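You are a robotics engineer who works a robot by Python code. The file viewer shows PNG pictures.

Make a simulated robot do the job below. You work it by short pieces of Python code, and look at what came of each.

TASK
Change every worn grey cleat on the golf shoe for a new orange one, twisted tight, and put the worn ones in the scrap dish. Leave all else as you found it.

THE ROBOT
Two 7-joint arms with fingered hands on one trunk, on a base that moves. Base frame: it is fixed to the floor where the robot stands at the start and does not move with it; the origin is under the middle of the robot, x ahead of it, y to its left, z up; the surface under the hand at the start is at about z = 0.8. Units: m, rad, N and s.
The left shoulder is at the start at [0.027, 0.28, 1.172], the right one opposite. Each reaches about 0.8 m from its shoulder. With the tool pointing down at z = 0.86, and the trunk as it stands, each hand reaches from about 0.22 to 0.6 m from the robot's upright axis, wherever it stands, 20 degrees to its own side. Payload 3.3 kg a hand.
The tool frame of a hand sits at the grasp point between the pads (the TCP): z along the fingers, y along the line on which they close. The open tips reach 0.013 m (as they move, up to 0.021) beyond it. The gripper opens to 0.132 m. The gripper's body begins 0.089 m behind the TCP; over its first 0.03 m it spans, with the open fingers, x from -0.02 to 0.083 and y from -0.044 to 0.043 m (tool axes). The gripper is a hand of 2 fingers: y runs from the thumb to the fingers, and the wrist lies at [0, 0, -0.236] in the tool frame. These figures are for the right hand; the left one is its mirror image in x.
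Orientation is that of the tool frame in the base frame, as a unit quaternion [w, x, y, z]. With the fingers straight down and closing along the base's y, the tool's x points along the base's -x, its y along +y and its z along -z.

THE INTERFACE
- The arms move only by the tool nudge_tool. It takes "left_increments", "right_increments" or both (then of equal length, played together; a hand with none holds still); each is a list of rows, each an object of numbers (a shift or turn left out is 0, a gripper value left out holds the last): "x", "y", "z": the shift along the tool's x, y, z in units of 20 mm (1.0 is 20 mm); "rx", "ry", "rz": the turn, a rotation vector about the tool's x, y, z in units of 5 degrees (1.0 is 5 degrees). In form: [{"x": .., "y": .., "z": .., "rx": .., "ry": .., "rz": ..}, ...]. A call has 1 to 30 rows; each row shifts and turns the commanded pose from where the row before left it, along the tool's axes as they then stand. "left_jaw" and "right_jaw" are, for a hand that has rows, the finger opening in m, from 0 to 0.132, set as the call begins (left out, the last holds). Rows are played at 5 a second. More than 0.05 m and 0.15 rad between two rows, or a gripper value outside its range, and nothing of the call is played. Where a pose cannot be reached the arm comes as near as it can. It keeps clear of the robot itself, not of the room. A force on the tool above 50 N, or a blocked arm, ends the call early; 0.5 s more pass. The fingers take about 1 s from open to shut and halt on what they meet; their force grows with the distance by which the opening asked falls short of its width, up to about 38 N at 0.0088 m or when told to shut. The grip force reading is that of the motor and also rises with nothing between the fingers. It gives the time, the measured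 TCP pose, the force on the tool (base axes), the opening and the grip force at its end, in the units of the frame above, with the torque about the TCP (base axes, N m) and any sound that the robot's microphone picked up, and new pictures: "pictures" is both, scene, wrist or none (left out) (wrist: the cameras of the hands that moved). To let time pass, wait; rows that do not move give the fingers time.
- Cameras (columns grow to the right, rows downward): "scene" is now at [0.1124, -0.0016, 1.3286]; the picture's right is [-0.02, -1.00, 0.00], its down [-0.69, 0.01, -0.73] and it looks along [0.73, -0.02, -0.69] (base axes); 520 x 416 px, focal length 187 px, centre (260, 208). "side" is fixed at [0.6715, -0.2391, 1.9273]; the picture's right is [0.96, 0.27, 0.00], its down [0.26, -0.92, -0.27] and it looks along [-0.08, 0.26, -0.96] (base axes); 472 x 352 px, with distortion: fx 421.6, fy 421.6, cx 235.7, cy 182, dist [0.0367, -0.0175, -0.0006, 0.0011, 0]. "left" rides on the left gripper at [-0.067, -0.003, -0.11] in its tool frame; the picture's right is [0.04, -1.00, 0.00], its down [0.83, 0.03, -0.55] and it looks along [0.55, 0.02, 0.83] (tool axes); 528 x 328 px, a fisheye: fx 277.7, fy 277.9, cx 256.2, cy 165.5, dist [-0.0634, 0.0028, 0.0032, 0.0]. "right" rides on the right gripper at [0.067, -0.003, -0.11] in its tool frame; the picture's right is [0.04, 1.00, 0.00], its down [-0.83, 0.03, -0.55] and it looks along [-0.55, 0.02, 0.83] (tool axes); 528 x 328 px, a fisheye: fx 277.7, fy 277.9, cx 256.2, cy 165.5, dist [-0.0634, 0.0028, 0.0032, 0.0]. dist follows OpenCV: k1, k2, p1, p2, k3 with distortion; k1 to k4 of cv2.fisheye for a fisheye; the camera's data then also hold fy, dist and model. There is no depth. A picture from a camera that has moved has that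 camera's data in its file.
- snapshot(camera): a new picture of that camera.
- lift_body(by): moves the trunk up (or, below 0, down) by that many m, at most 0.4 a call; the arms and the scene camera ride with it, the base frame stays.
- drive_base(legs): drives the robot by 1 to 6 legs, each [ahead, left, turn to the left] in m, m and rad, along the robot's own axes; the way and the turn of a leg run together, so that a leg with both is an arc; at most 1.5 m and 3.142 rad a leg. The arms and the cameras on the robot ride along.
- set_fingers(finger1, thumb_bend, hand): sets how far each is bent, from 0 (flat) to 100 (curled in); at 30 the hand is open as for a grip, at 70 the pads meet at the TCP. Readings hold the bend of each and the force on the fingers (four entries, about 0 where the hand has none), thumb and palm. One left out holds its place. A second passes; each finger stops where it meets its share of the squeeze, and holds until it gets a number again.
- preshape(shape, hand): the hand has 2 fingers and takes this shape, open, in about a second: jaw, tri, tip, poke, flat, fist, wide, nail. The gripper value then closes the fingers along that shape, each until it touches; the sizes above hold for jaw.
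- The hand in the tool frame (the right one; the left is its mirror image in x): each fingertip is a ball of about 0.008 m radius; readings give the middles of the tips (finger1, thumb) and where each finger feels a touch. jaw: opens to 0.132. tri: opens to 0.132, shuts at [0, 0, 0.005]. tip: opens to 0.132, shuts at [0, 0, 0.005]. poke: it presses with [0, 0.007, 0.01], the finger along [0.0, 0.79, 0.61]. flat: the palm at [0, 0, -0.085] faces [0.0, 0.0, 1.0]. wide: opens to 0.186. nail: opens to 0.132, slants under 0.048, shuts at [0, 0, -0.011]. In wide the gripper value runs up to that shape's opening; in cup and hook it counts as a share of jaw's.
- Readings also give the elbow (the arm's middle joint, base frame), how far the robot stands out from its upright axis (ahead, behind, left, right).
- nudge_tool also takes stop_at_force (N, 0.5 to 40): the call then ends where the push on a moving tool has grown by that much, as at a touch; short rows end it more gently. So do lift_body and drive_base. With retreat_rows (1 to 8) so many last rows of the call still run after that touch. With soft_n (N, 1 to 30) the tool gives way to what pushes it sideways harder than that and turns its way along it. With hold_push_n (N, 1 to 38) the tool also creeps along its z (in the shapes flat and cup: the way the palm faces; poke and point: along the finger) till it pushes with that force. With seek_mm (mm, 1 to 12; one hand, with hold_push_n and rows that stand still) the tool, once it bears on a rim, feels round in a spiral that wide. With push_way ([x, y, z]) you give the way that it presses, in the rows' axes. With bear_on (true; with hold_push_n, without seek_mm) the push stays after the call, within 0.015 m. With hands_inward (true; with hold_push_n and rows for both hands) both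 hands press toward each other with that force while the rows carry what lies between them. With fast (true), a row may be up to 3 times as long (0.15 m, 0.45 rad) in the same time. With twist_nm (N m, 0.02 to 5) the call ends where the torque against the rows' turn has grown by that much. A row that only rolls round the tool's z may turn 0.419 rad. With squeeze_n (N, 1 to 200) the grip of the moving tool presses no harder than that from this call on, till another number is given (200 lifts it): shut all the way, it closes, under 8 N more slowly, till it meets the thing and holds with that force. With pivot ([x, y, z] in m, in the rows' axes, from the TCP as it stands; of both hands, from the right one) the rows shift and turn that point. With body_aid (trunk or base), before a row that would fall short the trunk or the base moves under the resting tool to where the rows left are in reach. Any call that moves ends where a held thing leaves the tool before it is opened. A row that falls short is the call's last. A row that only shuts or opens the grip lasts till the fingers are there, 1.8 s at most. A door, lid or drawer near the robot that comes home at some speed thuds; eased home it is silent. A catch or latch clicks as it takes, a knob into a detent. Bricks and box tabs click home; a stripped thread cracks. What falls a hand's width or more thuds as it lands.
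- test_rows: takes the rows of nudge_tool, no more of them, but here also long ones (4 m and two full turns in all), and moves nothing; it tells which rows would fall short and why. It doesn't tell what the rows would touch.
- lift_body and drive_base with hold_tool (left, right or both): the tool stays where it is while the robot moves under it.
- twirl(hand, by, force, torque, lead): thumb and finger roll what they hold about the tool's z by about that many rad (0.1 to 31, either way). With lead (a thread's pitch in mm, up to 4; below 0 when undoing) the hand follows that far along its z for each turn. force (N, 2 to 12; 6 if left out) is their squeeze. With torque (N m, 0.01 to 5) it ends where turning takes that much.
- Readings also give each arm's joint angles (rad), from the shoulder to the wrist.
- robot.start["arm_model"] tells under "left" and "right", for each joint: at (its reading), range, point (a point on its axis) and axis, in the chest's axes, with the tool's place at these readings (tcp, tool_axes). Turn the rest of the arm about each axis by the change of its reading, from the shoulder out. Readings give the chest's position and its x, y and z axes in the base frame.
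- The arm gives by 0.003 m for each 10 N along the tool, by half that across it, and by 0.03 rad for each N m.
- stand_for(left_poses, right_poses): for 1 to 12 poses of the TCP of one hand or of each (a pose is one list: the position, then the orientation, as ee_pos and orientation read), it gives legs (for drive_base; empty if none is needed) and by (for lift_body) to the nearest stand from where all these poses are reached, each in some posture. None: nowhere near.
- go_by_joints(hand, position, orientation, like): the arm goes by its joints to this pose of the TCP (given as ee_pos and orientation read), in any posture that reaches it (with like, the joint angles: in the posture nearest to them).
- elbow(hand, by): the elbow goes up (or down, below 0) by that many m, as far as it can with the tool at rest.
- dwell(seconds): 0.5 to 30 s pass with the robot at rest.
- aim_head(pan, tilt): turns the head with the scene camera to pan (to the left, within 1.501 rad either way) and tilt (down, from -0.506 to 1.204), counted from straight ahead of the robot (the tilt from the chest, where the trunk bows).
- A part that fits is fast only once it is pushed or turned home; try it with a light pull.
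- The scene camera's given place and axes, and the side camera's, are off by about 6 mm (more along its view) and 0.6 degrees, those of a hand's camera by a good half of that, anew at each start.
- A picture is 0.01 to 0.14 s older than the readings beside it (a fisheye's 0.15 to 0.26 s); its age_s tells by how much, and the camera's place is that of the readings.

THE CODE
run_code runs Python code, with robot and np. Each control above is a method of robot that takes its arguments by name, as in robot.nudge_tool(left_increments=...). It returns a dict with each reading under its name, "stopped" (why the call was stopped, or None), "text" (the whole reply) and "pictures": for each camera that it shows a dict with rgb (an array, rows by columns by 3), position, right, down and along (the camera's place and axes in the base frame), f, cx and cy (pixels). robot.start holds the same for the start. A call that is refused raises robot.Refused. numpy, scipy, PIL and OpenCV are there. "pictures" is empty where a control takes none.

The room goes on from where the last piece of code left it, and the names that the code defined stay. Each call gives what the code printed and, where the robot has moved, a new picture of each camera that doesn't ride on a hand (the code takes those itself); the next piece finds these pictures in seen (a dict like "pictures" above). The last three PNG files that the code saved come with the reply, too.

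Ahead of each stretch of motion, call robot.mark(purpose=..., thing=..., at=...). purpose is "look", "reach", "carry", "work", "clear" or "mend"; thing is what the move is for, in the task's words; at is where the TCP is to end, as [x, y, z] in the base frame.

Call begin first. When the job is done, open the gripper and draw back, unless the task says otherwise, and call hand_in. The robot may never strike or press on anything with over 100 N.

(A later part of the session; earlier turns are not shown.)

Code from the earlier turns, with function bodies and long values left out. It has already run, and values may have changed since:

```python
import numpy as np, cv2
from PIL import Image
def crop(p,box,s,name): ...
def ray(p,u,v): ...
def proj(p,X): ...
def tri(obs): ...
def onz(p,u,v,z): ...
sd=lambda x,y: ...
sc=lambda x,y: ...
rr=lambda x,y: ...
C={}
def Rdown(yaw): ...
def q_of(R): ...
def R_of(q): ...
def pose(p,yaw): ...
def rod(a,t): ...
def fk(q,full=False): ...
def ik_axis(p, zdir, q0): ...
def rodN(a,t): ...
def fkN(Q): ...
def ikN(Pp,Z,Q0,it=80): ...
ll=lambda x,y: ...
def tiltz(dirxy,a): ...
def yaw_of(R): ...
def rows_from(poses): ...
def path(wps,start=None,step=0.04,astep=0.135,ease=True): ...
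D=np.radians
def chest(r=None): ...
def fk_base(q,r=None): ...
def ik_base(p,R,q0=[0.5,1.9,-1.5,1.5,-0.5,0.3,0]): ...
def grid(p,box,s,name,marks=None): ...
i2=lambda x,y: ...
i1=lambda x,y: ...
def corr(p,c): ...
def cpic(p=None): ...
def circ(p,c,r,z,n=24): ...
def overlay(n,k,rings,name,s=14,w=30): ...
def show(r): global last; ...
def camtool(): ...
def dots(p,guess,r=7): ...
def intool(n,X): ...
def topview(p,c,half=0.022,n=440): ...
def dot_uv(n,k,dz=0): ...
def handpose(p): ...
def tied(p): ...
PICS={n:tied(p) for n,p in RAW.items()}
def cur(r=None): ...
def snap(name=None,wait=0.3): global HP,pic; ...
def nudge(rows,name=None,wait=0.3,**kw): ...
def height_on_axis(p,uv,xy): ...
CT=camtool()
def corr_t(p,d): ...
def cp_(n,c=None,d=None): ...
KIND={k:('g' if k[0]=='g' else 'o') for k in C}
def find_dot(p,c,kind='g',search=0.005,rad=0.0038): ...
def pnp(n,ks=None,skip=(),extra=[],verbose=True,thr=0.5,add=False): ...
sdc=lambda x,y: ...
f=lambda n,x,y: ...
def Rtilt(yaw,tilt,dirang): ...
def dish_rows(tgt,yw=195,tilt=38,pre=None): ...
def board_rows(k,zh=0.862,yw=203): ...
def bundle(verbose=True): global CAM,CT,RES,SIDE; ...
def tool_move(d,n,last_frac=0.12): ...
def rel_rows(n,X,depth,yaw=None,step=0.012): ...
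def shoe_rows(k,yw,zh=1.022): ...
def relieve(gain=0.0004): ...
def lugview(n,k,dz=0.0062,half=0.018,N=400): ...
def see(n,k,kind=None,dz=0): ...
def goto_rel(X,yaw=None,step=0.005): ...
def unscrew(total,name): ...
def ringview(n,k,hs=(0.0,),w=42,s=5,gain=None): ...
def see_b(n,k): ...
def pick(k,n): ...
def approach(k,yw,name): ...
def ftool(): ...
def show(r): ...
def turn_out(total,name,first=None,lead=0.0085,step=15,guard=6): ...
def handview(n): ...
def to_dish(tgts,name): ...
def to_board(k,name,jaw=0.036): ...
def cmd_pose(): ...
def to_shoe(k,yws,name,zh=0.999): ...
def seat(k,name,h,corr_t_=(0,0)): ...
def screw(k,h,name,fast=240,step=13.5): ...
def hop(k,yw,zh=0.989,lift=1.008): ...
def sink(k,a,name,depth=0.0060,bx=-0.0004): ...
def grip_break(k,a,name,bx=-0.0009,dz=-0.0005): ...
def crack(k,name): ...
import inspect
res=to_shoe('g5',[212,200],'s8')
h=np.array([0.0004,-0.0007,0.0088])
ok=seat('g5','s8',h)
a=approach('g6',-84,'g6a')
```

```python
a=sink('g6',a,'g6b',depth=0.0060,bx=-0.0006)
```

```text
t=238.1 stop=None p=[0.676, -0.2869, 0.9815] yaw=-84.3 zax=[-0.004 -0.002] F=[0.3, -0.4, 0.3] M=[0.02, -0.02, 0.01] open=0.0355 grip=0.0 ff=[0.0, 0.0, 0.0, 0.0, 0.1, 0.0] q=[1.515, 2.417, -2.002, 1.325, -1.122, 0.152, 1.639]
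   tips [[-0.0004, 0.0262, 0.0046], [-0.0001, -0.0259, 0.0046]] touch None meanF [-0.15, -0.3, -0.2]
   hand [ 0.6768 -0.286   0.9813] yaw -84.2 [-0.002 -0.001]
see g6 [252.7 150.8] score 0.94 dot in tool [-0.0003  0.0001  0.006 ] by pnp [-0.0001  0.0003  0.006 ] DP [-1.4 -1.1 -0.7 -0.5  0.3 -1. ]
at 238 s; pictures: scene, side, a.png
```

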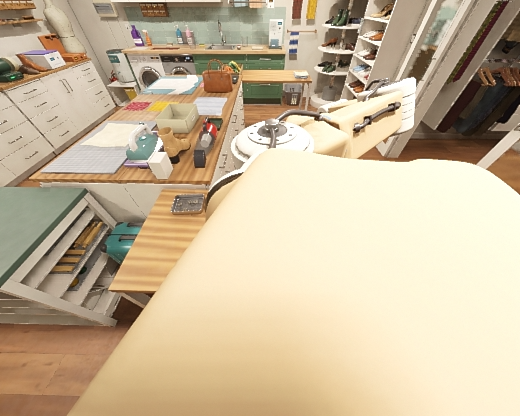

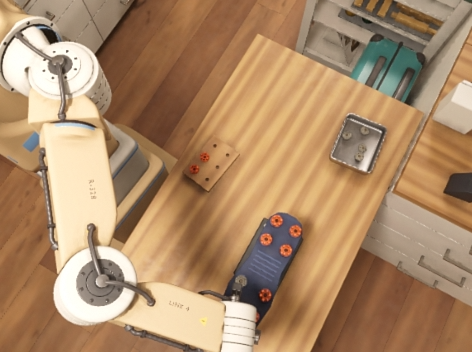

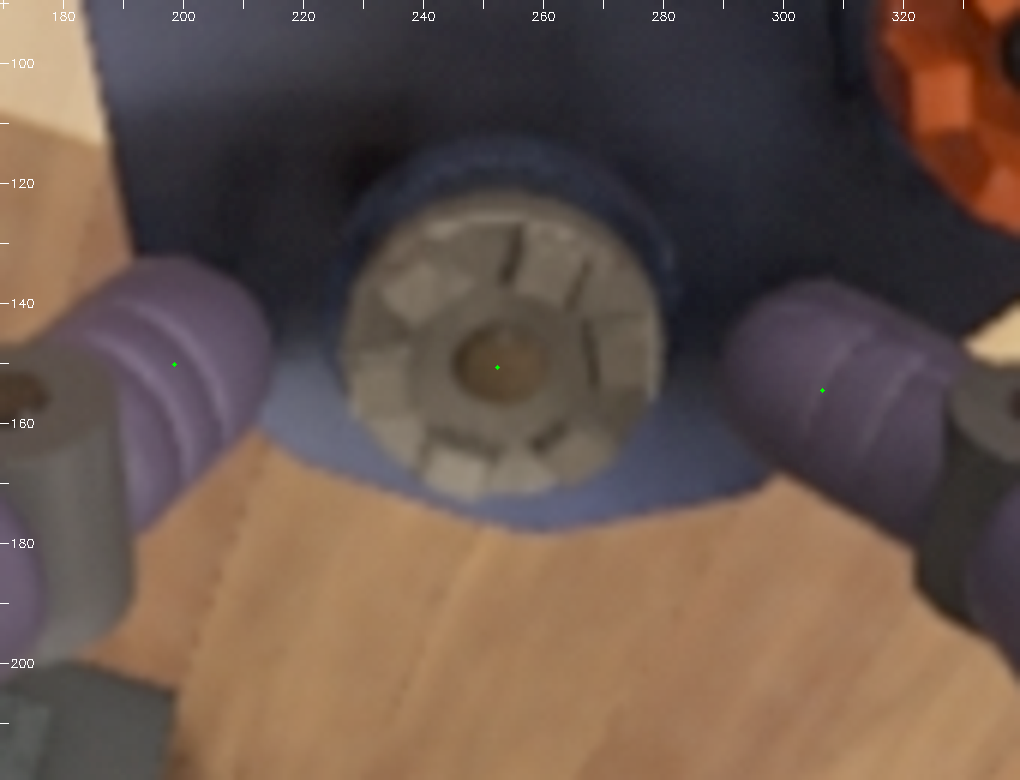

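```python
def grip_break2(k,a,name,bx=-0.0010,dz=-0.0005):
    nudge([dict(x=(a[0]-bx)/0.02,y=(a[1]-0.0002)/0.02,z=dz/0.02)]+[{}]*5,name=name+'c',right_jaw=0.0,squeeze_n=200,wait=0)
    print('ftool',ftool().round(1));a=see(name+'c',k)
    if last['right_grip_force']<30 or abs(a[0])>0.002: return None
    return crack2(k,name)
def crack2(k,name):
    robot.mark(purpose='work',thing='worn grey cleat: twist it loose',at=[float(C[k][0]),float(C[k][1]),0.982])
    nudge([dict(rz=-0.6,z=0.02),dict(rz=-0.9),dict(rz=-1.0),dict(rz=-1.1),dict(rz=-1.1)],name=name+'d',wait=0,stop_at_force=14)
    nudge([dict(z=-0.02),{},{}],name=name+'e',right_jaw=0.0,squeeze_n=11)
    print('ftool',ftool().round(1));a=see(name+'e',k)
    Image.fromarray(np.hstack([lugview(n,k,0.001) for n in (name+'b',name+'e')])).save('b.png')
    Image.fromarray(np.hstack([handview(name+x) for x in 'cde'])).save('a.png')
    return a
a2=grip_break2('g6',a,'g6')
```

```text
t=239.9 stop=None p=[0.6742, -0.2856, 0.981] yaw=-84.4 zax=[-0.004 -0.002] F=[-1.5, 1.3, 1.1] M=[-0.04, 0.03, -0.04] open=0.0209 grip=38.0 ff=[34.5, 0.0, 0.0, 0.0, 35.9, 0.0] q=[1.515, 2.419, -2.002, 1.33, -1.124, 0.15, 1.642]
   tips [[-0.0002, 0.0178, 0.0046], [0.0004, -0.0155, 0.0042]] touch [[-0.0002, 0.0137, 0.0049], [0.0, -0.011, 0.0037]] meanF [-1.22, 0.98, -0.06]
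   hand [ 0.6753 -0.2858  0.9814] yaw -84.4 [-0.003 -0.002]
ftool [ 1.1 -1.1  0.1]
see g6 [254.7 153.1] score 0.92 dot in tool [-0.0018  0.0011  0.0064] by pnp [-0.0012  0.0012  0.0064] DP [-0.6 -0.5 -0.9 -0.7  0.8 -6. ]
t=241.4 stop=None p=[0.6749, -0.2889, 0.9817] yaw=-61.0 zax=[0.009 0.007] F=[0.6, -5.5, 1.7] M=[0.08, -0.3, -0.07] open=0.0203 grip=38.1 ff=[36.2, 0.1, 0.0, 0.0, 34.1, 0.0] q=[1.445, 2.409, -2.051, 1.358, -1.019, 0.208, 1.283]
   tips [[-0.0002, 0.0178, 0.0046], [-0.0005, -0.015, 0.0035]] touch [[0.0026, 0.0157, 0.0136], [0.0011, -0.0108, 0.0043]] meanF None
   hand [ 0.6771 -0.2891  0.9826] yaw -61.0 [0.012 0.002]
t=242.5 stop=None p=[0.6751, -0.2886, 0.9821] yaw=-60.9 zax=[0.007 0.   ] F=[1.9, -5.4, -0.4] M=[-0.03, -0.13, -0.09] open=0.0199 grip=12.0 ff=[13.0, 0.1, 0.0, 0.0, 10.2, 0.1] q=[1.44, 2.407, -2.047, 1.361, -1.023, 0.206, 1.286]
   tips [[-0.0003, 0.0168, 0.0047], [-0.0001, -0.017, 0.0035]] touch [[0.0034, 0.0163, 0.0136], [0.0008, -0.0114, 0.0049]] meanF [2.08, -5.41, 0.25]
   hand [ 0.6756 -0.2895  0.9815] yaw -60.9 [0.007 0.001]
ftool [-5.7 -0.8 -0.2]
see g6 [254.9 147.1] score 0.96 dot in tool [0.0019 0.0011 0.0058] by pnp [0.0019 0.0008 0.0058] DP [-0.5  0.7 -0.2 -0.1  0.1 -5.6]
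at 243 s; pictures: scene, side, b.png, a.png
```

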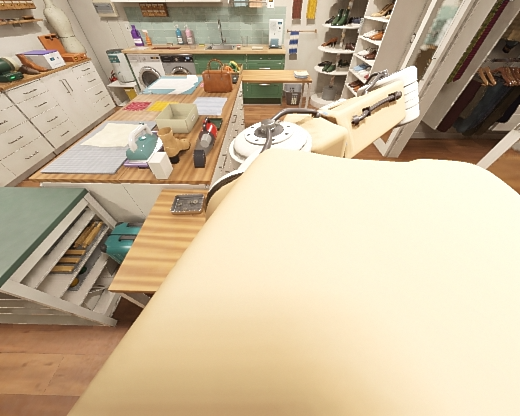

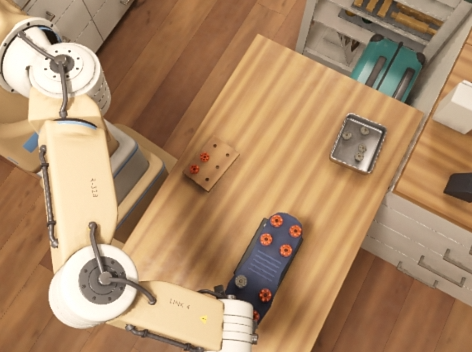

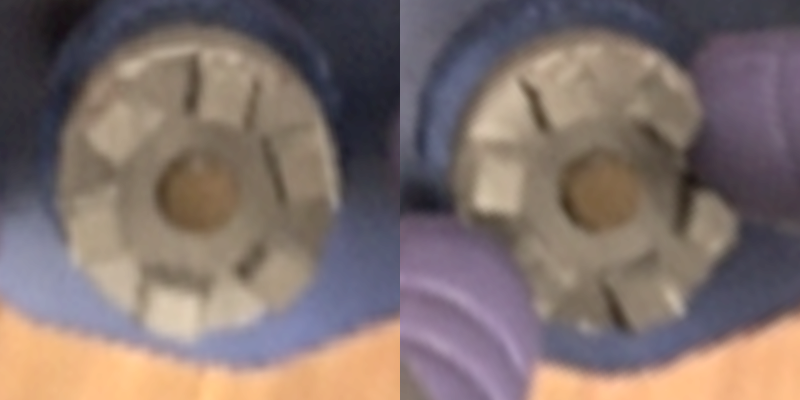

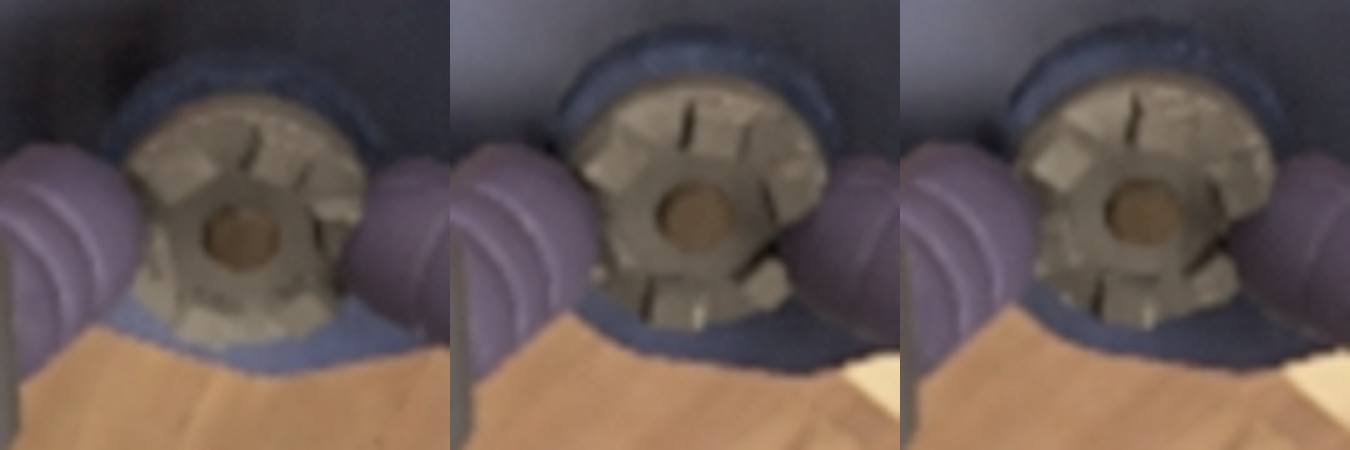

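```python
robot.mark(purpose='work',thing='worn grey cleat: unscrew it',at=[float(C['g6'][0]),float(C['g6'][1]),0.983])
print(last["right joints allow a turn about the tool's z of"],cmd_pose()[0])
uv=turn_out(130,'g6f',step=10,guard=8,lead=0.004)
snap('g6g',0.3);a=see('g6g','g6',dz=0.0012)
print(last["right joints allow a turn about the tool's z of"],cmd_pose()[0])
Image.fromarray(np.hstack([handview(n) for n in ('g6c','g6e','g6g')])).save('a.png')
```

```text
[1.92, -5.411] [ 0.67396252 -0.28627955  0.9816    ]
t=244.3 stop=stopped in row 6 (right hand): the force on the tool changed by as much as was asked; the commanded pose now lies on the row's line, as far along as the tool got p=[0.6783, -0.287, 0.9831] yaw=-15.6 zax=[0.011 0.005] F=[1.3, 0.1, 0.8] M=[0.06, 0.02, 0.07] open=0.0194 grip=10.5 ff=[8.8, 0.0, 0.0, 0.0, 9.3, 0.0] q=[1.292, 2.347, -2.143, 1.396, -0.815, 0.316, 0.623]
   tips [[-0.0004, 0.016, 0.0053], [-0.0001, -0.0182, 0.0038]] touch [[0.0044, 0.0155, 0.0121], [0.0006, -0.0121, 0.0052]] meanF None
   !! stopped in row 6 (right hand) the force on the tool changed by as much as was asked; the commanded pose now lies on the row's line, as far along as the tool got
   hand [ 0.6783 -0.2882  0.9832] yaw -15.6 [0.011 0.004]
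ftool [-1.2  0.5 -0.8]
dot [252.3 144.9] 0.98
   hand [ 0.6783 -0.2882  0.9832] yaw -15.6 [0.011 0.004]
see g6 [252.3 144.8] score 0.98 dot in tool [ 0.003  -0.0002  0.0061] by pnp [ 0.0032 -0.0017  0.0061] DP [-1.   1.7 -0.   0.6 -0.  -9.7]
[2.793, -4.538] [ 0.67850436 -0.28639126  0.98305474]
at 244 s; pictures: scene, side, a.png
```

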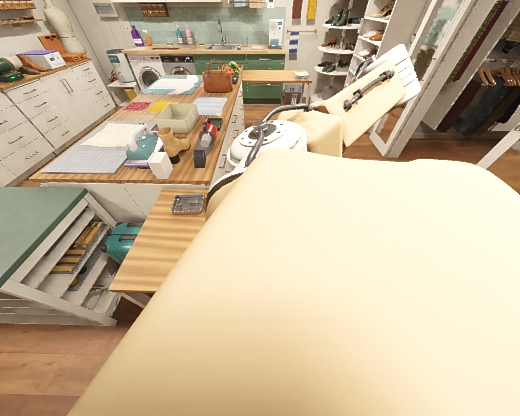

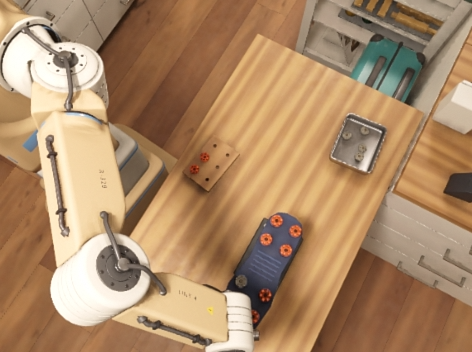

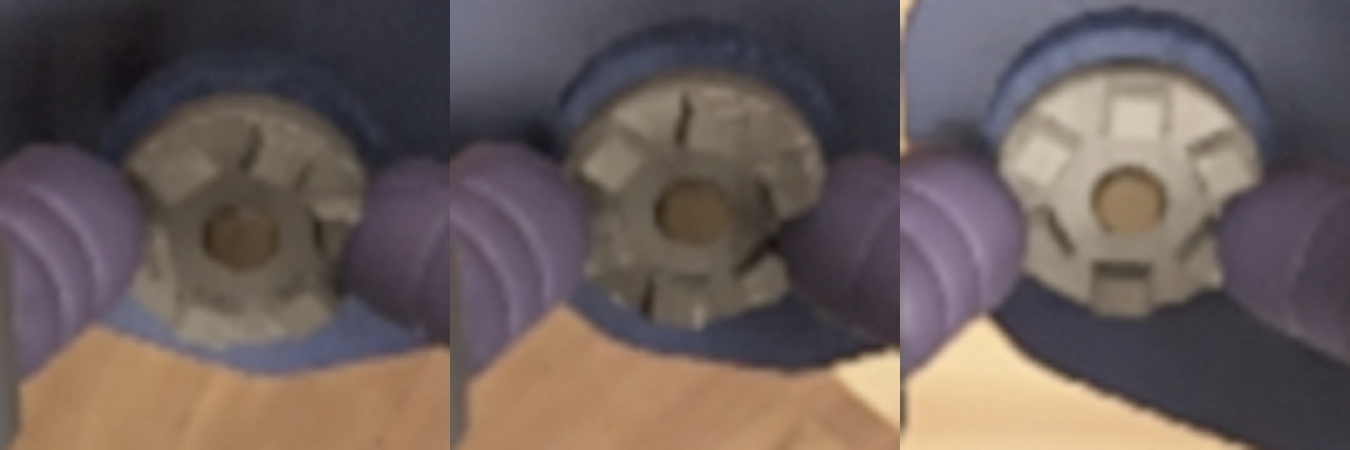

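```python
p,R=cur();rv=(R.inv()*Rdown(yaw_of(R))).as_rotvec()/D(5)
uv=turn_out(94,'g6h',first=dict(x=0.0026/0.02,y=-0.0002/0.02,z=0.0005/0.02,rx=float(rv[0]*0.7),ry=float(rv[1]*0.7),rz=-1.2),step=10,guard=14,lead=0.006)
snap('g6i',0.3);a=see('g6i','g6',dz=0.0015)
print(last["right joints allow a turn about the tool's z of"],cmd_pose()[0])
Image.fromarray(np.hstack([handview(n) for n in ('g6e','g6g','g6i')])).save('a.png')
```

```text
t=247.0 stop=None p=[0.6762, -0.283, 0.9827] yaw=84.1 zax=[0.003 0.006] F=[0.8, 9.1, 2.4] M=[0.11, 0.07, -0.1] open=0.0193 grip=10.9 ff=[10.8, 0.0, 0.1, 0.1, 9.7, 0.0] q=[0.944, 2.197, -2.328, 1.484, -0.283, 0.438, -0.787]
   tips [[-0.0002, 0.0173, 0.0042], [-0.0001, -0.0174, 0.004]] touch [[0.0024, 0.0138, 0.0097], [0.0014, -0.0115, 0.0053]] meanF None
   hand [ 0.6766 -0.2833  0.983 ] yaw 84.3 [0.003 0.005]
ftool [-9.1  0.1 -2.4]
dot [253.2 144.5] 0.94
   hand [ 0.6766 -0.2833  0.983 ] yaw 84.3 [0.003 0.005]
see g6 [253.2 144.9] score 0.94 dot in tool [0.0032 0.0002 0.0056] by pnp [0.0056 0.0003 0.0056] DP [-1.3 -0.5 -0.  -0.1  1.  20.6]
[4.363, -2.793] [ 0.67592319 -0.28666433  0.98359904]
at 247 s; pictures: scene, side, a.png
```

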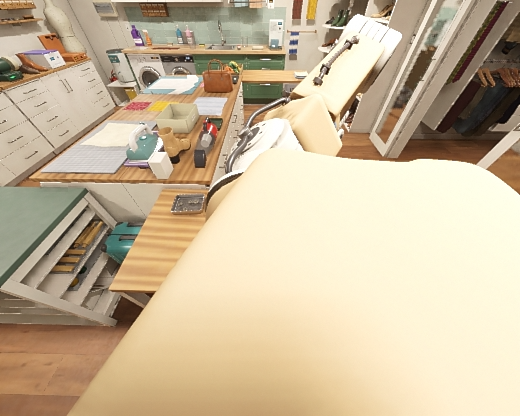

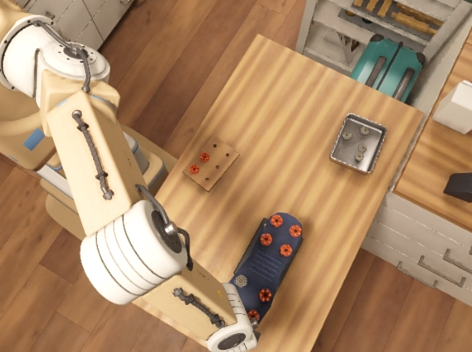

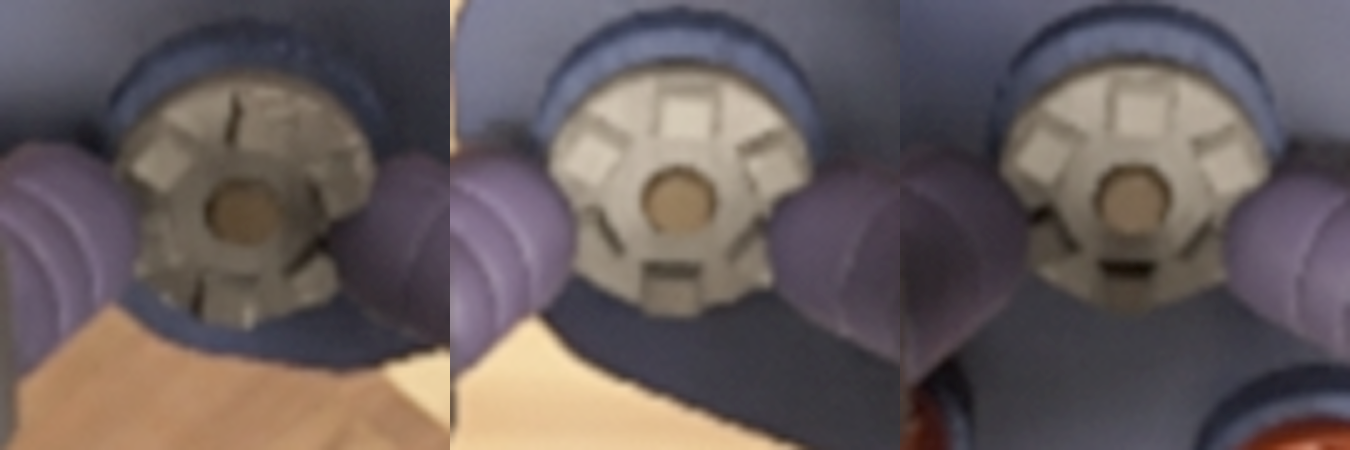

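```python
uv=turn_out(100,'g6j',step=10,guard=16,lead=0.0085)
snap('g6k',0.3);a=see('g6k','g6',dz=0.0023)
Image.fromarray(np.hstack([handview(n) for n in ('g6g','g6i','g6k')])).save('a.png')
```

```text
t=249.5 stop=None p=[0.6718, -0.2858, 0.9841] yaw=-175.8 zax=[-0.002 -0.006] F=[-10.2, 1.0, 1.3] M=[0.0, 0.04, 0.02] open=0.0216 grip=11.1 ff=[9.9, 0.0, 0.1, 0.0, 12.1, 0.0] q=[0.599, 2.011, -2.463, 1.489, 0.253, 0.44, -2.218]
   tips [[-0.0002, 0.0158, 0.0044], [-0.0007, -0.0175, 0.0038]] touch [[0.0004, 0.0114, 0.0041], [0.0018, -0.0121, 0.005]] meanF None
   hand [ 0.6739 -0.2874  0.9832] yaw -175.8 [-0.004 -0.006]
ftool [-10.1  -1.7  -1.3]
dot [251.8 145.9] 0.89
   hand [ 0.6739 -0.2874  0.9832] yaw -175.8 [-0.004 -0.006]
see g6 [251.8 145.7] score 0.89 dot in tool [ 0.0022 -0.0004  0.0064] by pnp [ 0.002  -0.0002  0.0064] DP [ 0.3  0.4 -1.5  2.1  0.1 28.5]
at 250 s; pictures: scene, side, a.png
```

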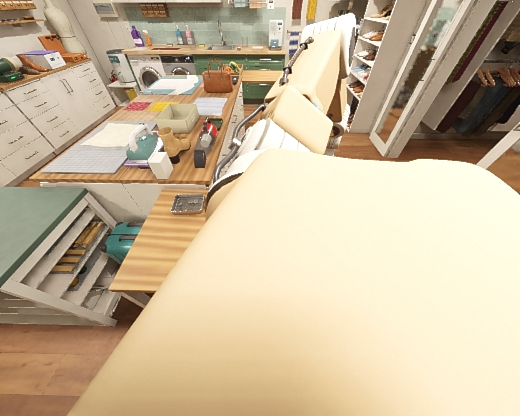

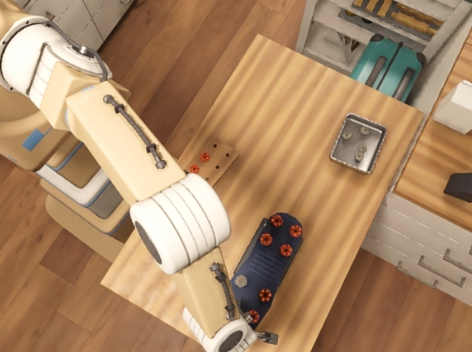

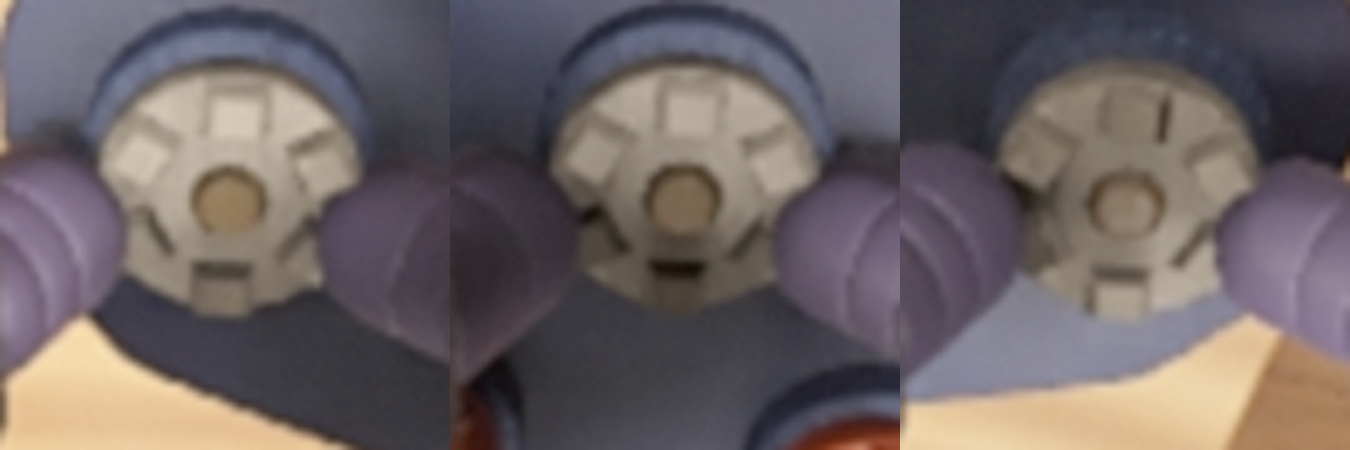

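```python
r0=relieve(0.00015)
nudge([dict(rz=-0.8,z=-0.01,**r0),dict(rz=-0.8,z=-0.01,**r0)],name='g6l',wait=0)
print('ftool',ftool().round(1))
robot.mark(purpose='carry',thing='worn grey cleat: lift it out of the socket',at=[float(C['g6'][0]),float(C['g6'][1]),1.003])
nudge([dict(z=-0.1)]*2+[dict(z=-0.2)]*4,stop_at_force=3,name='g6m')
grid(pic,(170,70,340,220),6,'b.png',proj(CT,[[0,0,0.0056]]+last['right_fingertips']))
```

```text
t=250.3 stop=None p=[0.6713, -0.2875, 0.9835] yaw=-167.7 zax=[-0.006 -0.005] F=[-3.0, 0.2, 1.5] M=[-0.01, 0.06, -0.04] open=0.0216 grip=11.1 ff=[9.3, 0.0, 0.1, 0.0, 9.9, 0.0] q=[0.581, 2.002, -2.468, 1.491, 0.278, 0.435, -2.346]
   tips [[-0.0002, 0.0158, 0.0044], [-0.0007, -0.0175, 0.0038]] touch [[0.0005, 0.0122, 0.0039], [0.0018, -0.0122, 0.0048]] meanF None
   hand [ 0.6738 -0.2871  0.9851] yaw -167.8 [-0.007 -0.006]
ftool [-2.9 -0.8 -1.5]
t=251.9 stop=None p=[0.6731, -0.2861, 1.0056] yaw=-167.6 zax=[-0.003 -0.006] F=[-0.2, -0.1, 0.0] M=[0.02, -0.03, -0.02] open=0.0188 grip=5.2 ff=[3.8, 0.0, 0.0, 0.0, 3.7, 0.0] q=[0.499, 2.054, -2.393, 1.532, 0.276, 0.456, -2.358]
   tips [[0.0006, 0.0167, 0.0055], [0.0001, -0.0188, 0.0051]] touch [[0.0016, 0.0124, 0.0052], [0.001, -0.0125, 0.0055]] meanF None
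   hand [ 0.6745 -0.2869  1.0053] yaw -167.7 [-0.002 -0.005]
at 252 s; pictures: scene, side, b.png
```

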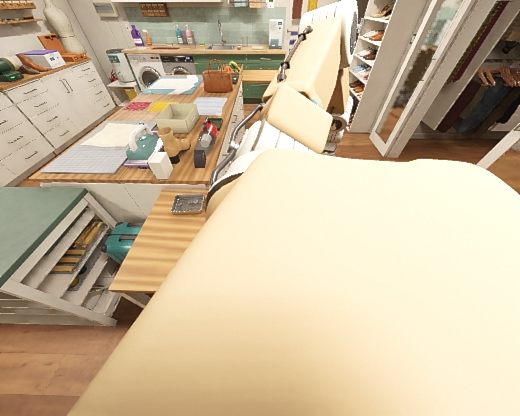

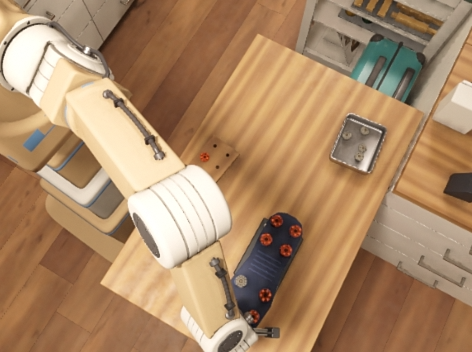

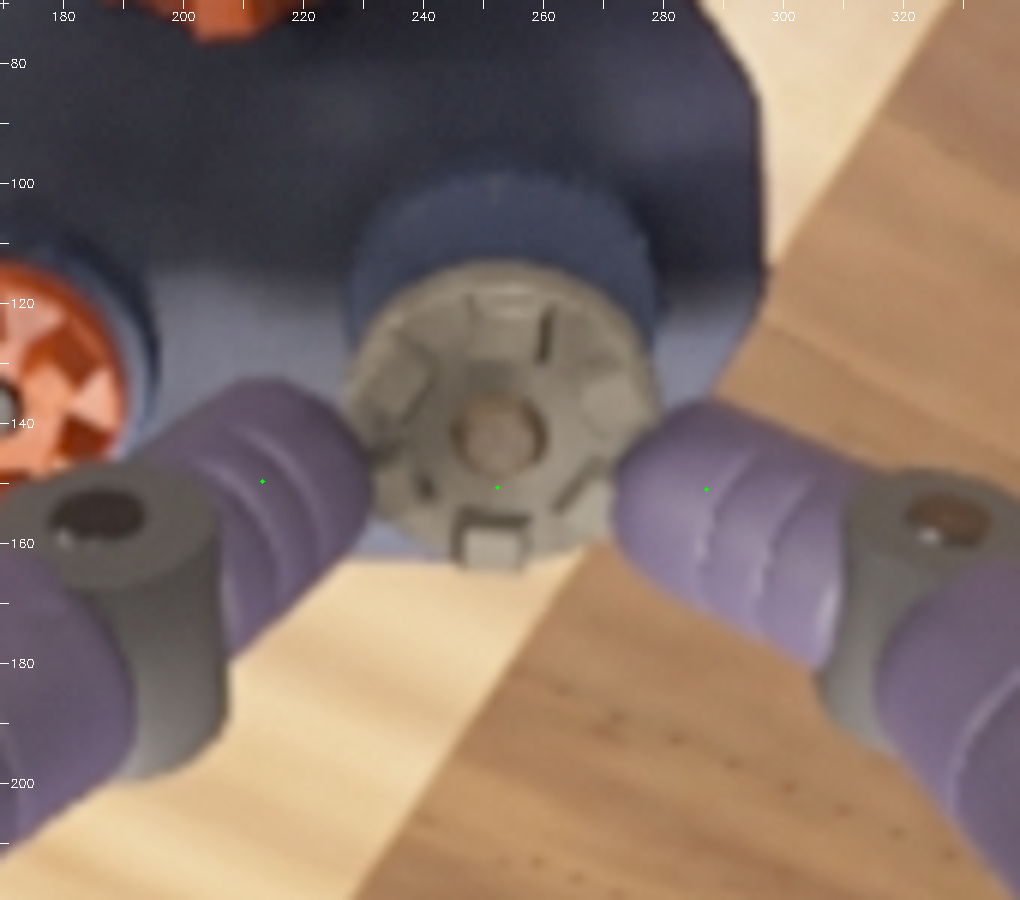

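```python
import time
def dot_now(n):
    uv,s=find_dot(CT|{'rgb':PICS[n]['rgb']},np.array([0.003,0,0.0066]),'g');return uv.round(2),round(s,2)
print(dot_now('g6m'))
snap('g6n',1.0);print(dot_now('g6n'))
snap('g6o',1.0);print(dot_now('g6o'))
Image.fromarray(np.hstack([handview(n) for n in ('g6l','g6m','g6o')])).save('a.png')
print(pic.keys())
```

```text
(array([252.81, 142.36]), 0.89)
   hand [ 0.6745 -0.2869  1.0053] yaw -167.7 [-0.002 -0.005]
(array([252.81, 142.36]), 0.9)
   hand [ 0.6745 -0.2869  1.0053] yaw -167.7 [-0.002 -0.005]
(array([252.81, 142.36]), 0.89)
dict_keys(['position', 'right', 'down', 'along', 'f', 'cx', 'cy', 'fy', 'dist', 'model', 'age_s', 'rgb', 'tcp', 'ft'])
at 252 s; pictures: a.png
```

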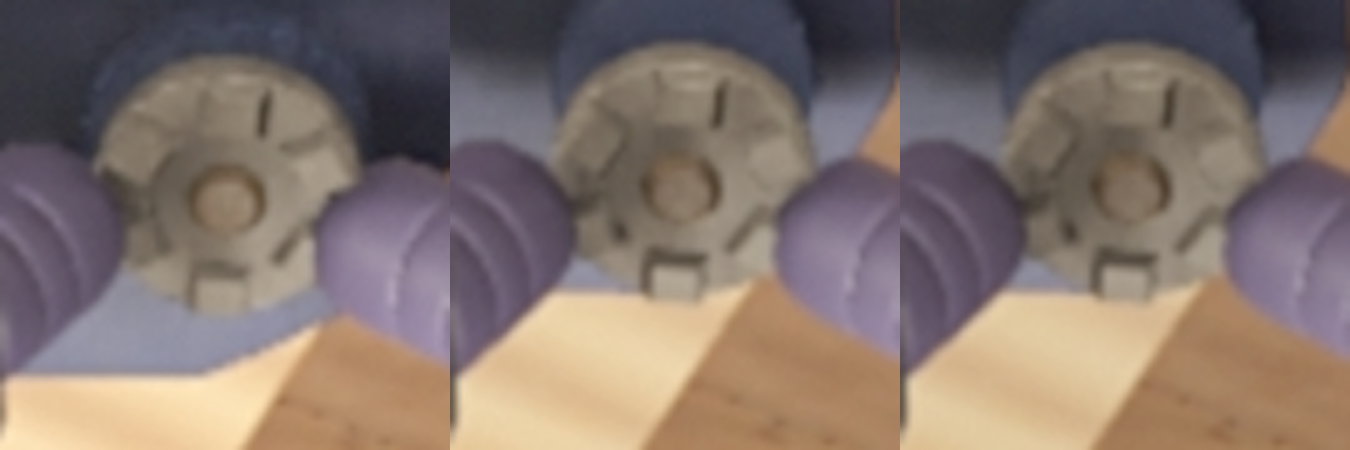

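```python
KIND['g6']=None
ok=to_dish([(0.853,0.247,0.836),(0.85,0.245,0.84)],'d6')
print(ok);crop(pic,(80,0,420,310),3,'c.png')
```

```text
t=256.7 stop=None p=[0.8549, 0.2498, 0.8382] yaw=-168.4 zax=[0.548 0.295] F=[-0.1, -0.7, -0.6] M=[-0.02, 0.01, -0.01] open=0.0159 grip=5.5 ff=[3.8, 0.0, 0.1, 0.0, 4.1, 0.1] q=[0.442, 0.901, -0.853, 0.812, -0.25, -0.386, -2.805]
   tips [[-0.0003, 0.0146, 0.0048], [-0.0005, -0.0162, 0.0042]] touch [[0.0015, 0.0109, 0.0075], [0.0013, -0.0109, 0.0071]] meanF None
   hand [0.8548 0.247  0.8385] yaw -168.4 [0.548 0.292]
True
at 257 s; pictures: scene, side, c.png
```

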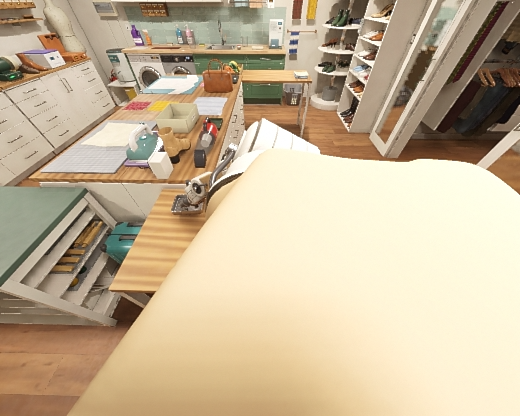

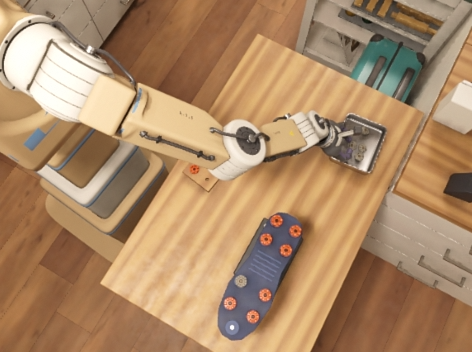

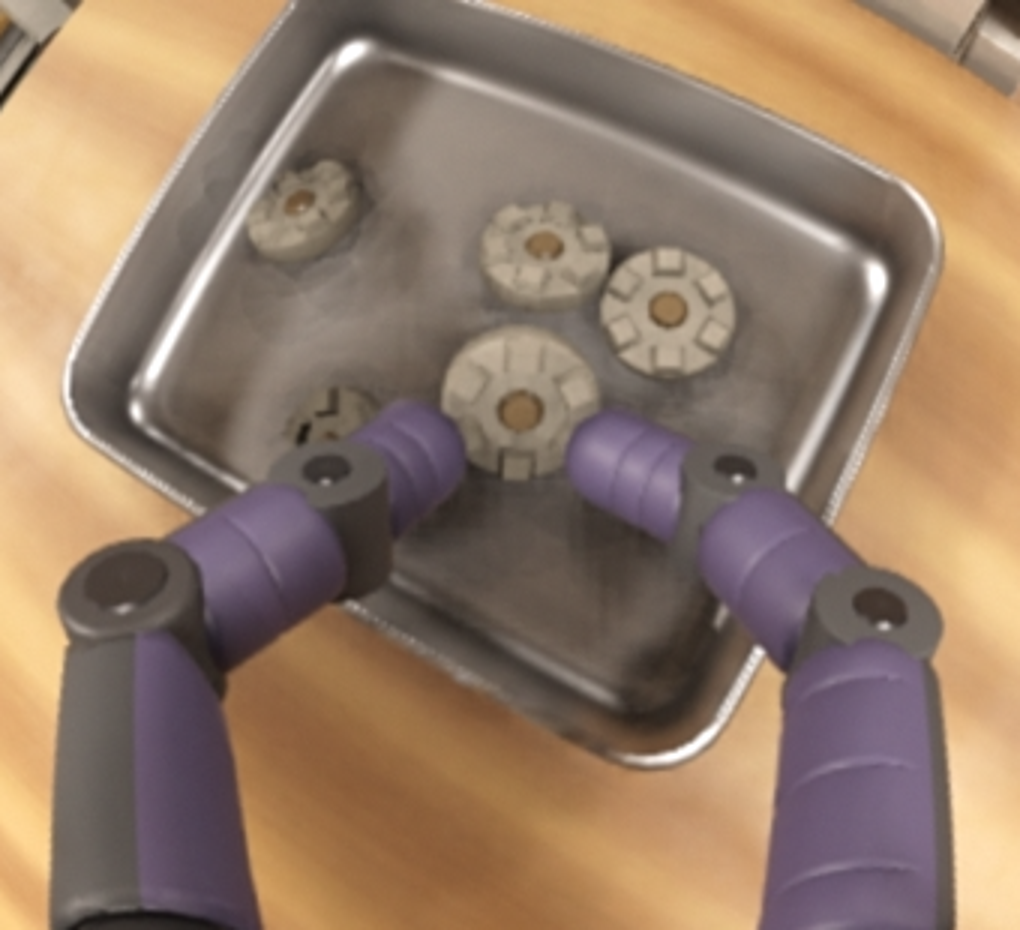

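```python
ok=to_board('n2','b2')
print(ok)
if ok: print(pick('n2','b2'))
```

```text
t=257.9 stop=None p=[0.855, 0.2497, 0.8382] yaw=-168.5 zax=[0.548 0.293] F=[-0.1, -0.8, 0.2] M=[0.01, 0.02, 0.0] open=0.037 grip=0.1 ff=[0.0, 0.0, 0.0, 0.0, 0.0, 0.1] q=[0.442, 0.901, -0.853, 0.81, -0.25, -0.386, -2.805]
   tips [[-0.0002, 0.0266, 0.0053], [-0.0001, -0.0266, 0.0053]] touch None meanF [0.02, -0.03, 0.17]
   hand [0.8549 0.247  0.8385] yaw -168.4 [0.548 0.292]
t=261.2 stop=None p=[0.4817, 0.1169, 0.8459] yaw=-157.2 zax=[-0.002  0.002] F=[0.2, -0.1, -0.1] M=[0.0, -0.01, 0.04] open=0.037 grip=0.0 ff=[0.0, 0.0, 0.0, 0.0, 0.0, 0.0] q=[0.204, 1.075, -0.941, 2.014, -1.115, -0.735, -1.751]
   tips [[-0.0002, 0.0266, 0.0053], [-0.0001, -0.0266, 0.0053]] touch None meanF [0.0, 0.44, -0.26]
   hand [0.4856 0.1168 0.8443] yaw -157.2 [0.    0.001]
True
see n2 [253.6 137.4] score 0.75 in tool [-0.0032  0.0005  0.0251]
t=262.7 stop=None p=[0.479, 0.1162, 0.8275] yaw=-157.2 zax=[-0.002 -0.   ] F=[1.0, -0.5, 2.7] M=[-0.06, 0.0, -0.01] open=0.0356 grip=0.1 ff=[2.5, 0.1, 0.0, 0.0, 0.4, 0.1] q=[0.18, 1.047, -0.956, 1.957, -1.047, -0.749, -1.822]
   tips [[-0.0007, 0.0246, 0.0047], [0.0, -0.0262, 0.0051]] touch [[-0.0008, 0.025, 0.0142], [0.002, -0.0294, 0.0135]] meanF [0.49, -0.23, 2.78]
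   hand [0.482  0.1139 0.8278] yaw -157.1 [-0.    -0.003]
see n2 [252.8 145.5] score 0.80 in tool [0.0012 0.0001 0.0086]
t=264.7 stop=None p=[0.4805, 0.1174, 0.8272] yaw=-157.2 zax=[-0.002  0.002] F=[-0.8, 0.4, 1.5] M=[-0.01, 0.02, 0.0] open=0.0213 grip=22.1 ff=[19.8, 0.1, 0.1, 0.0, 19.8, 0.0] q=[0.182, 1.049, -0.955, 1.951, -1.042, -0.742, -1.831]
   tips [[-0.0004, 0.0181, 0.0046], [-0.0009, -0.0173, 0.0039]] touch [[0.0005, 0.0135, 0.0054], [0.0001, -0.0109, 0.0059]] meanF [-0.01, -0.11, 1.41]
   hand [0.4822 0.1168 0.8281] yaw -157.1 [-0.002 -0.001]
see n2 [253.1 149.3] score 0.79 in tool [-0.0012  0.0003  0.0089]
True
at 265 s; pictures: scene, side, c.png, a.png
```

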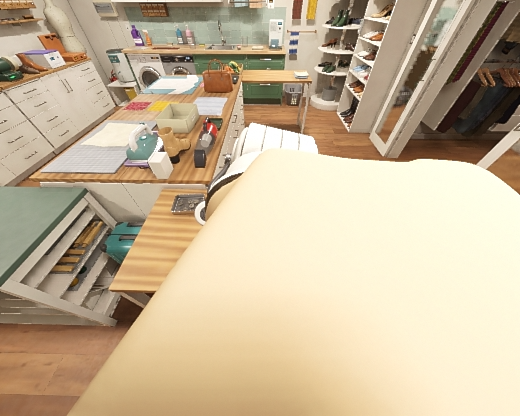

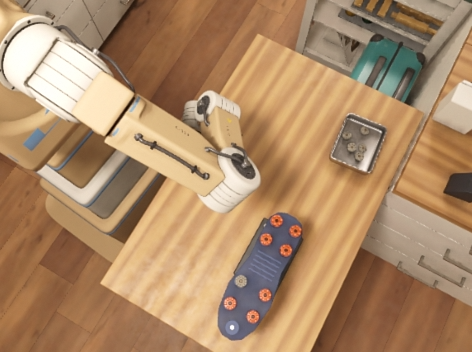

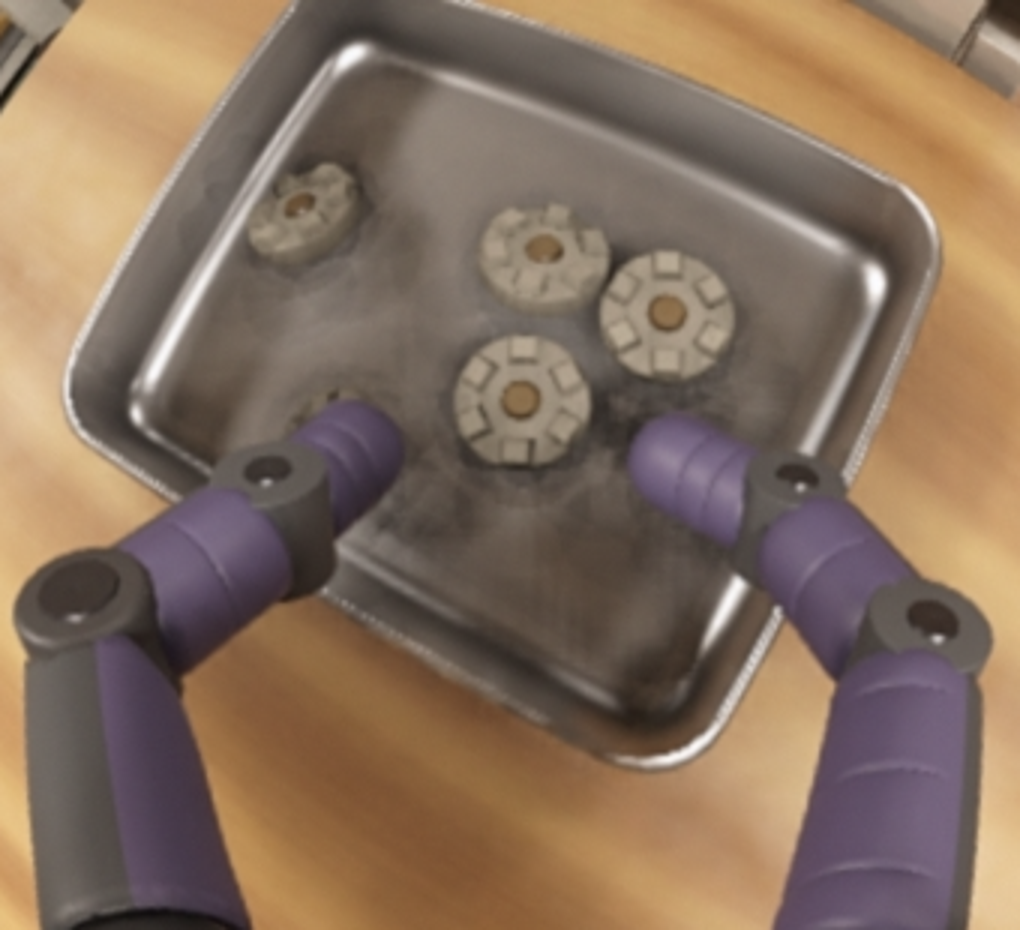

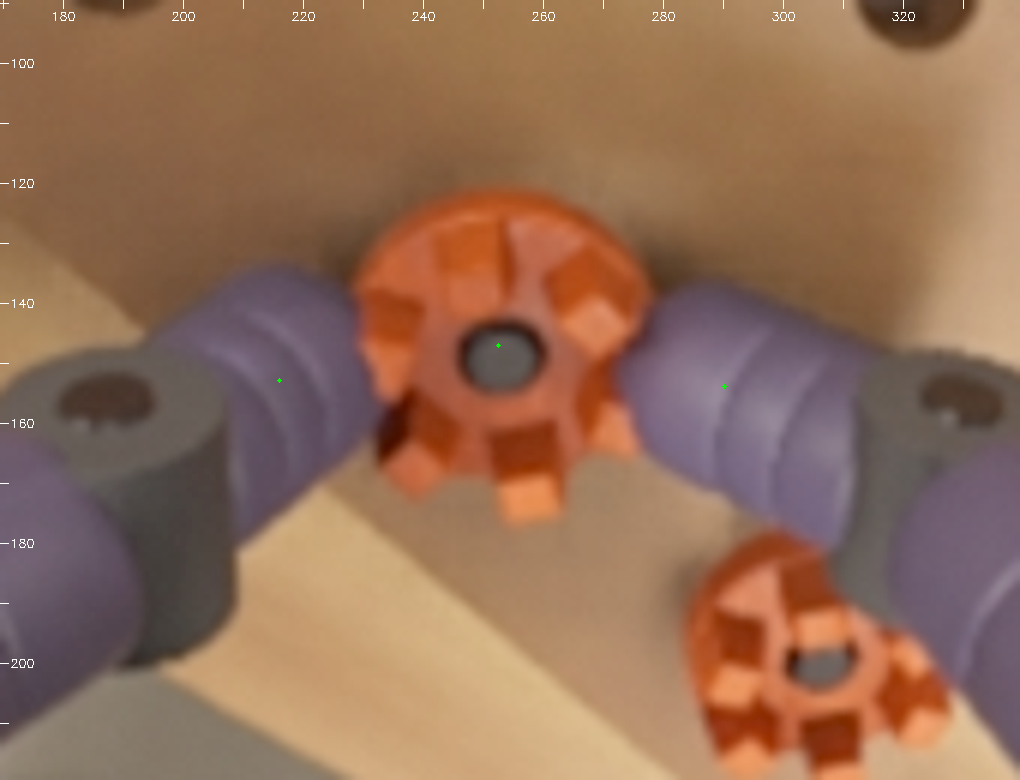

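```python
KIND['n2']=None
res=to_shoe('g6',[198,205],'s9')
print(res)
```

```text
t=269.0 stop=None p=[0.6749, -0.2872, 0.999] yaw=-161.9 zax=[0. 0.] F=[-0.3, -0.4, -0.3] M=[0.03, -0.02, 0.02] open=0.0213 grip=21.9 ff=[19.4, 0.0, 0.0, 0.0, 19.4, 0.1] q=[0.737, 2.152, -2.349, 1.517, -0.045, 0.471, -2.635]
   tips [[-0.0005, 0.0168, 0.0039], [0.0, -0.0159, 0.0043]] touch [[-0.0001, 0.0129, 0.0055], [-0.0003, -0.0105, 0.0052]] meanF [0.29, -0.33, -0.72]
   hand [ 0.6766 -0.2883  0.9988] yaw -162.2 [ 0.    -0.001]
pnp [ 0.   0.6 -1.5  1.  -0.4  8.1] {'g3': ([0.0, 0.1], 0.97), 'o3': ([-0.6, 1.1], 0.68), 'g5': ([0.5, -0.6], 0.84)}
socket in tool [-0.0002 -0.0014  0.0288] held [253.  147.3] [0.     0.0002 0.0088] [6.283, -0.873]
(array([-0.00016199, -0.00141638,  0.02877852]), array([1.38777878e-17, 2.00000000e-04, 8.80000000e-03]))
at 269 s; pictures: scene, side, a.png
```

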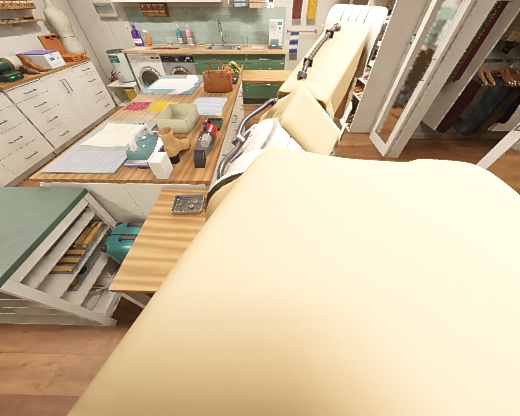

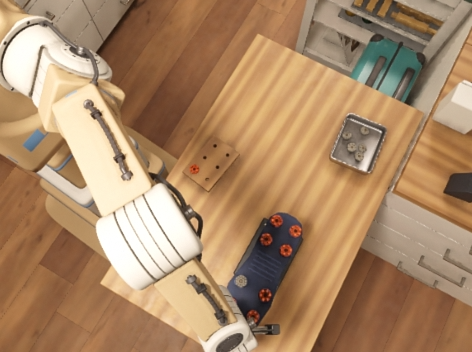

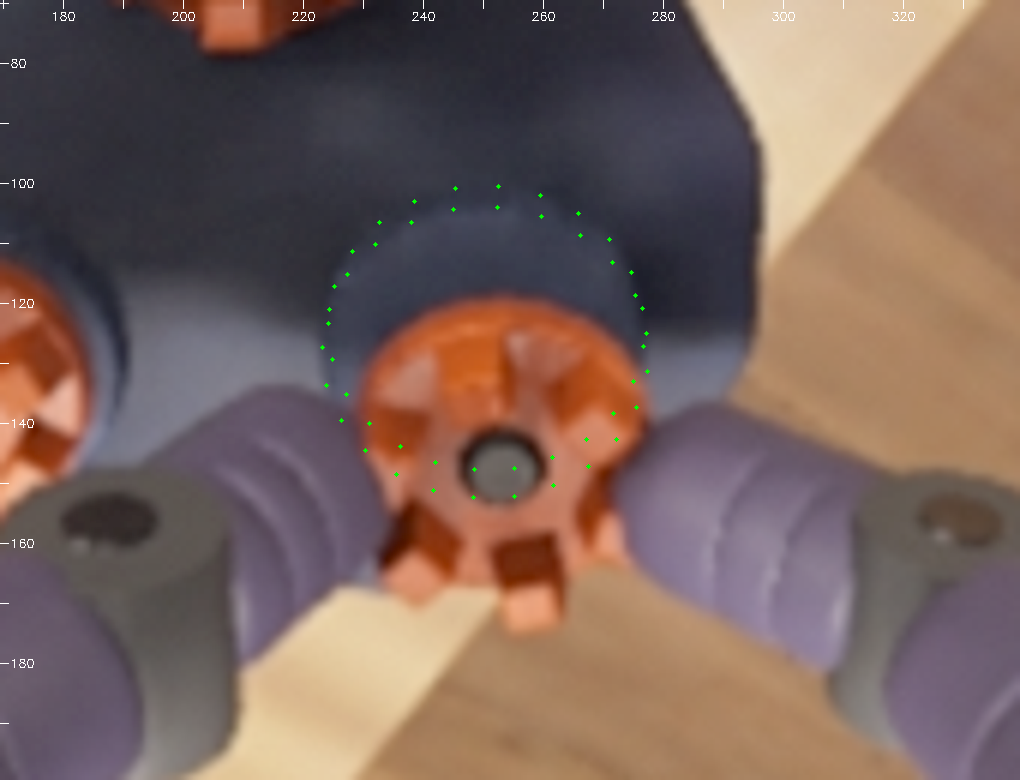

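```python
h=np.array([0.0001,0.0002,0.0088])
ok=seat('g6','s9',h,corr_t_=(-0.0003,0));print(ok)
if ok:
    screw('g6',h,'s9')
    snap('s9d',0.3);KIND['g6']='o'
    Image.fromarray(np.hstack([handview(n) for n in ('s9a','s9b','s9d')])).save('a.png')
```

```text
t=270.5 stop=stopped in row 5 (right hand): the force on the tool changed by as much as was asked; the commanded pose now lies on the row's line, as far along as the tool got p=[0.6744, -0.2865, 0.9891] yaw=-161.9 zax=[0. 0.] F=[-0.7, 0.6, 0.1] M=[-0.02, -0.01, 0.03] open=0.0216 grip=21.8 ff=[20.4, 0.1, 0.1, 0.1, 21.2, 0.1] q=[0.768, 2.128, -2.379, 1.504, -0.038, 0.456, -2.63]
   tips [[-0.0005, 0.0168, 0.0039], [0.0004, -0.0166, 0.0044]] touch [[0.0004, 0.0126, 0.0055], [-0.0006, -0.0121, 0.0045]] meanF None
   !! stopped in row 5 (right hand) the force on the tool changed by as much as was asked; the commanded pose now lies on the row's line, as far along as the tool got
   hand [ 0.6766 -0.287   0.9893] yaw -162.1 [-0.001 -0.003]
True
t=274.8 stop=None p=[0.6755, -0.2875, 0.9868] yaw=-41.8 zax=[ 0.002 -0.001] F=[2.7, 1.6, 1.1] M=[0.06, 0.0, 0.0] open=0.0217 grip=21.8 ff=[22.4, 0.0, 0.0, 0.1, 18.9, 0.0] q=[1.484, 2.421, -1.997, 1.346, -1.105, 0.169, 0.916]
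   tips [[-0.0005, 0.0168, 0.0039], [0.0004, -0.0166, 0.0044]] touch [[-0.0003, 0.0115, 0.0048], [0.0, -0.0104, 0.0038]] meanF None
   hand [ 0.6752 -0.2854  0.9878] yaw -41.8 [ 0.002 -0.001]
room 127.0041237151838 {'x': -0.018891391097779188, 'y': 0.05985909091068093}
t=276.9 stop=stopped in row 7 (right hand): the torque grew by the amount asked; the commanded pose is now the measured one p=[0.6744, -0.2862, 0.987] yaw=-77.5 zax=[0. 0.] F=[0.0, 1.7, 2.6] M=[0.02, -0.04, 0.29] open=0.0211 grip=37.5 ff=[36.7, 0.1, 0.0, 0.1, 36.5, 0.0] q=[1.581, 2.44, -1.93, 1.302, -1.227, 0.087, 1.463]
   tips [[-0.0005, 0.0168, 0.0039], [0.0, -0.0167, 0.0034]] touch [[0.0, 0.0135, 0.0037], [0.0003, -0.011, 0.0037]] meanF None
   !! stopped in row 7 (right hand) the torque grew by the amount asked; the commanded pose is now the measured one
   hand [ 0.6752 -0.2865  0.9865] yaw -77.3 [-0.002 -0.001]
   hand [ 0.6752 -0.2865  0.9865] yaw -77.3 [-0.002 -0.001]
at 277 s; pictures: scene, side, a.png
```

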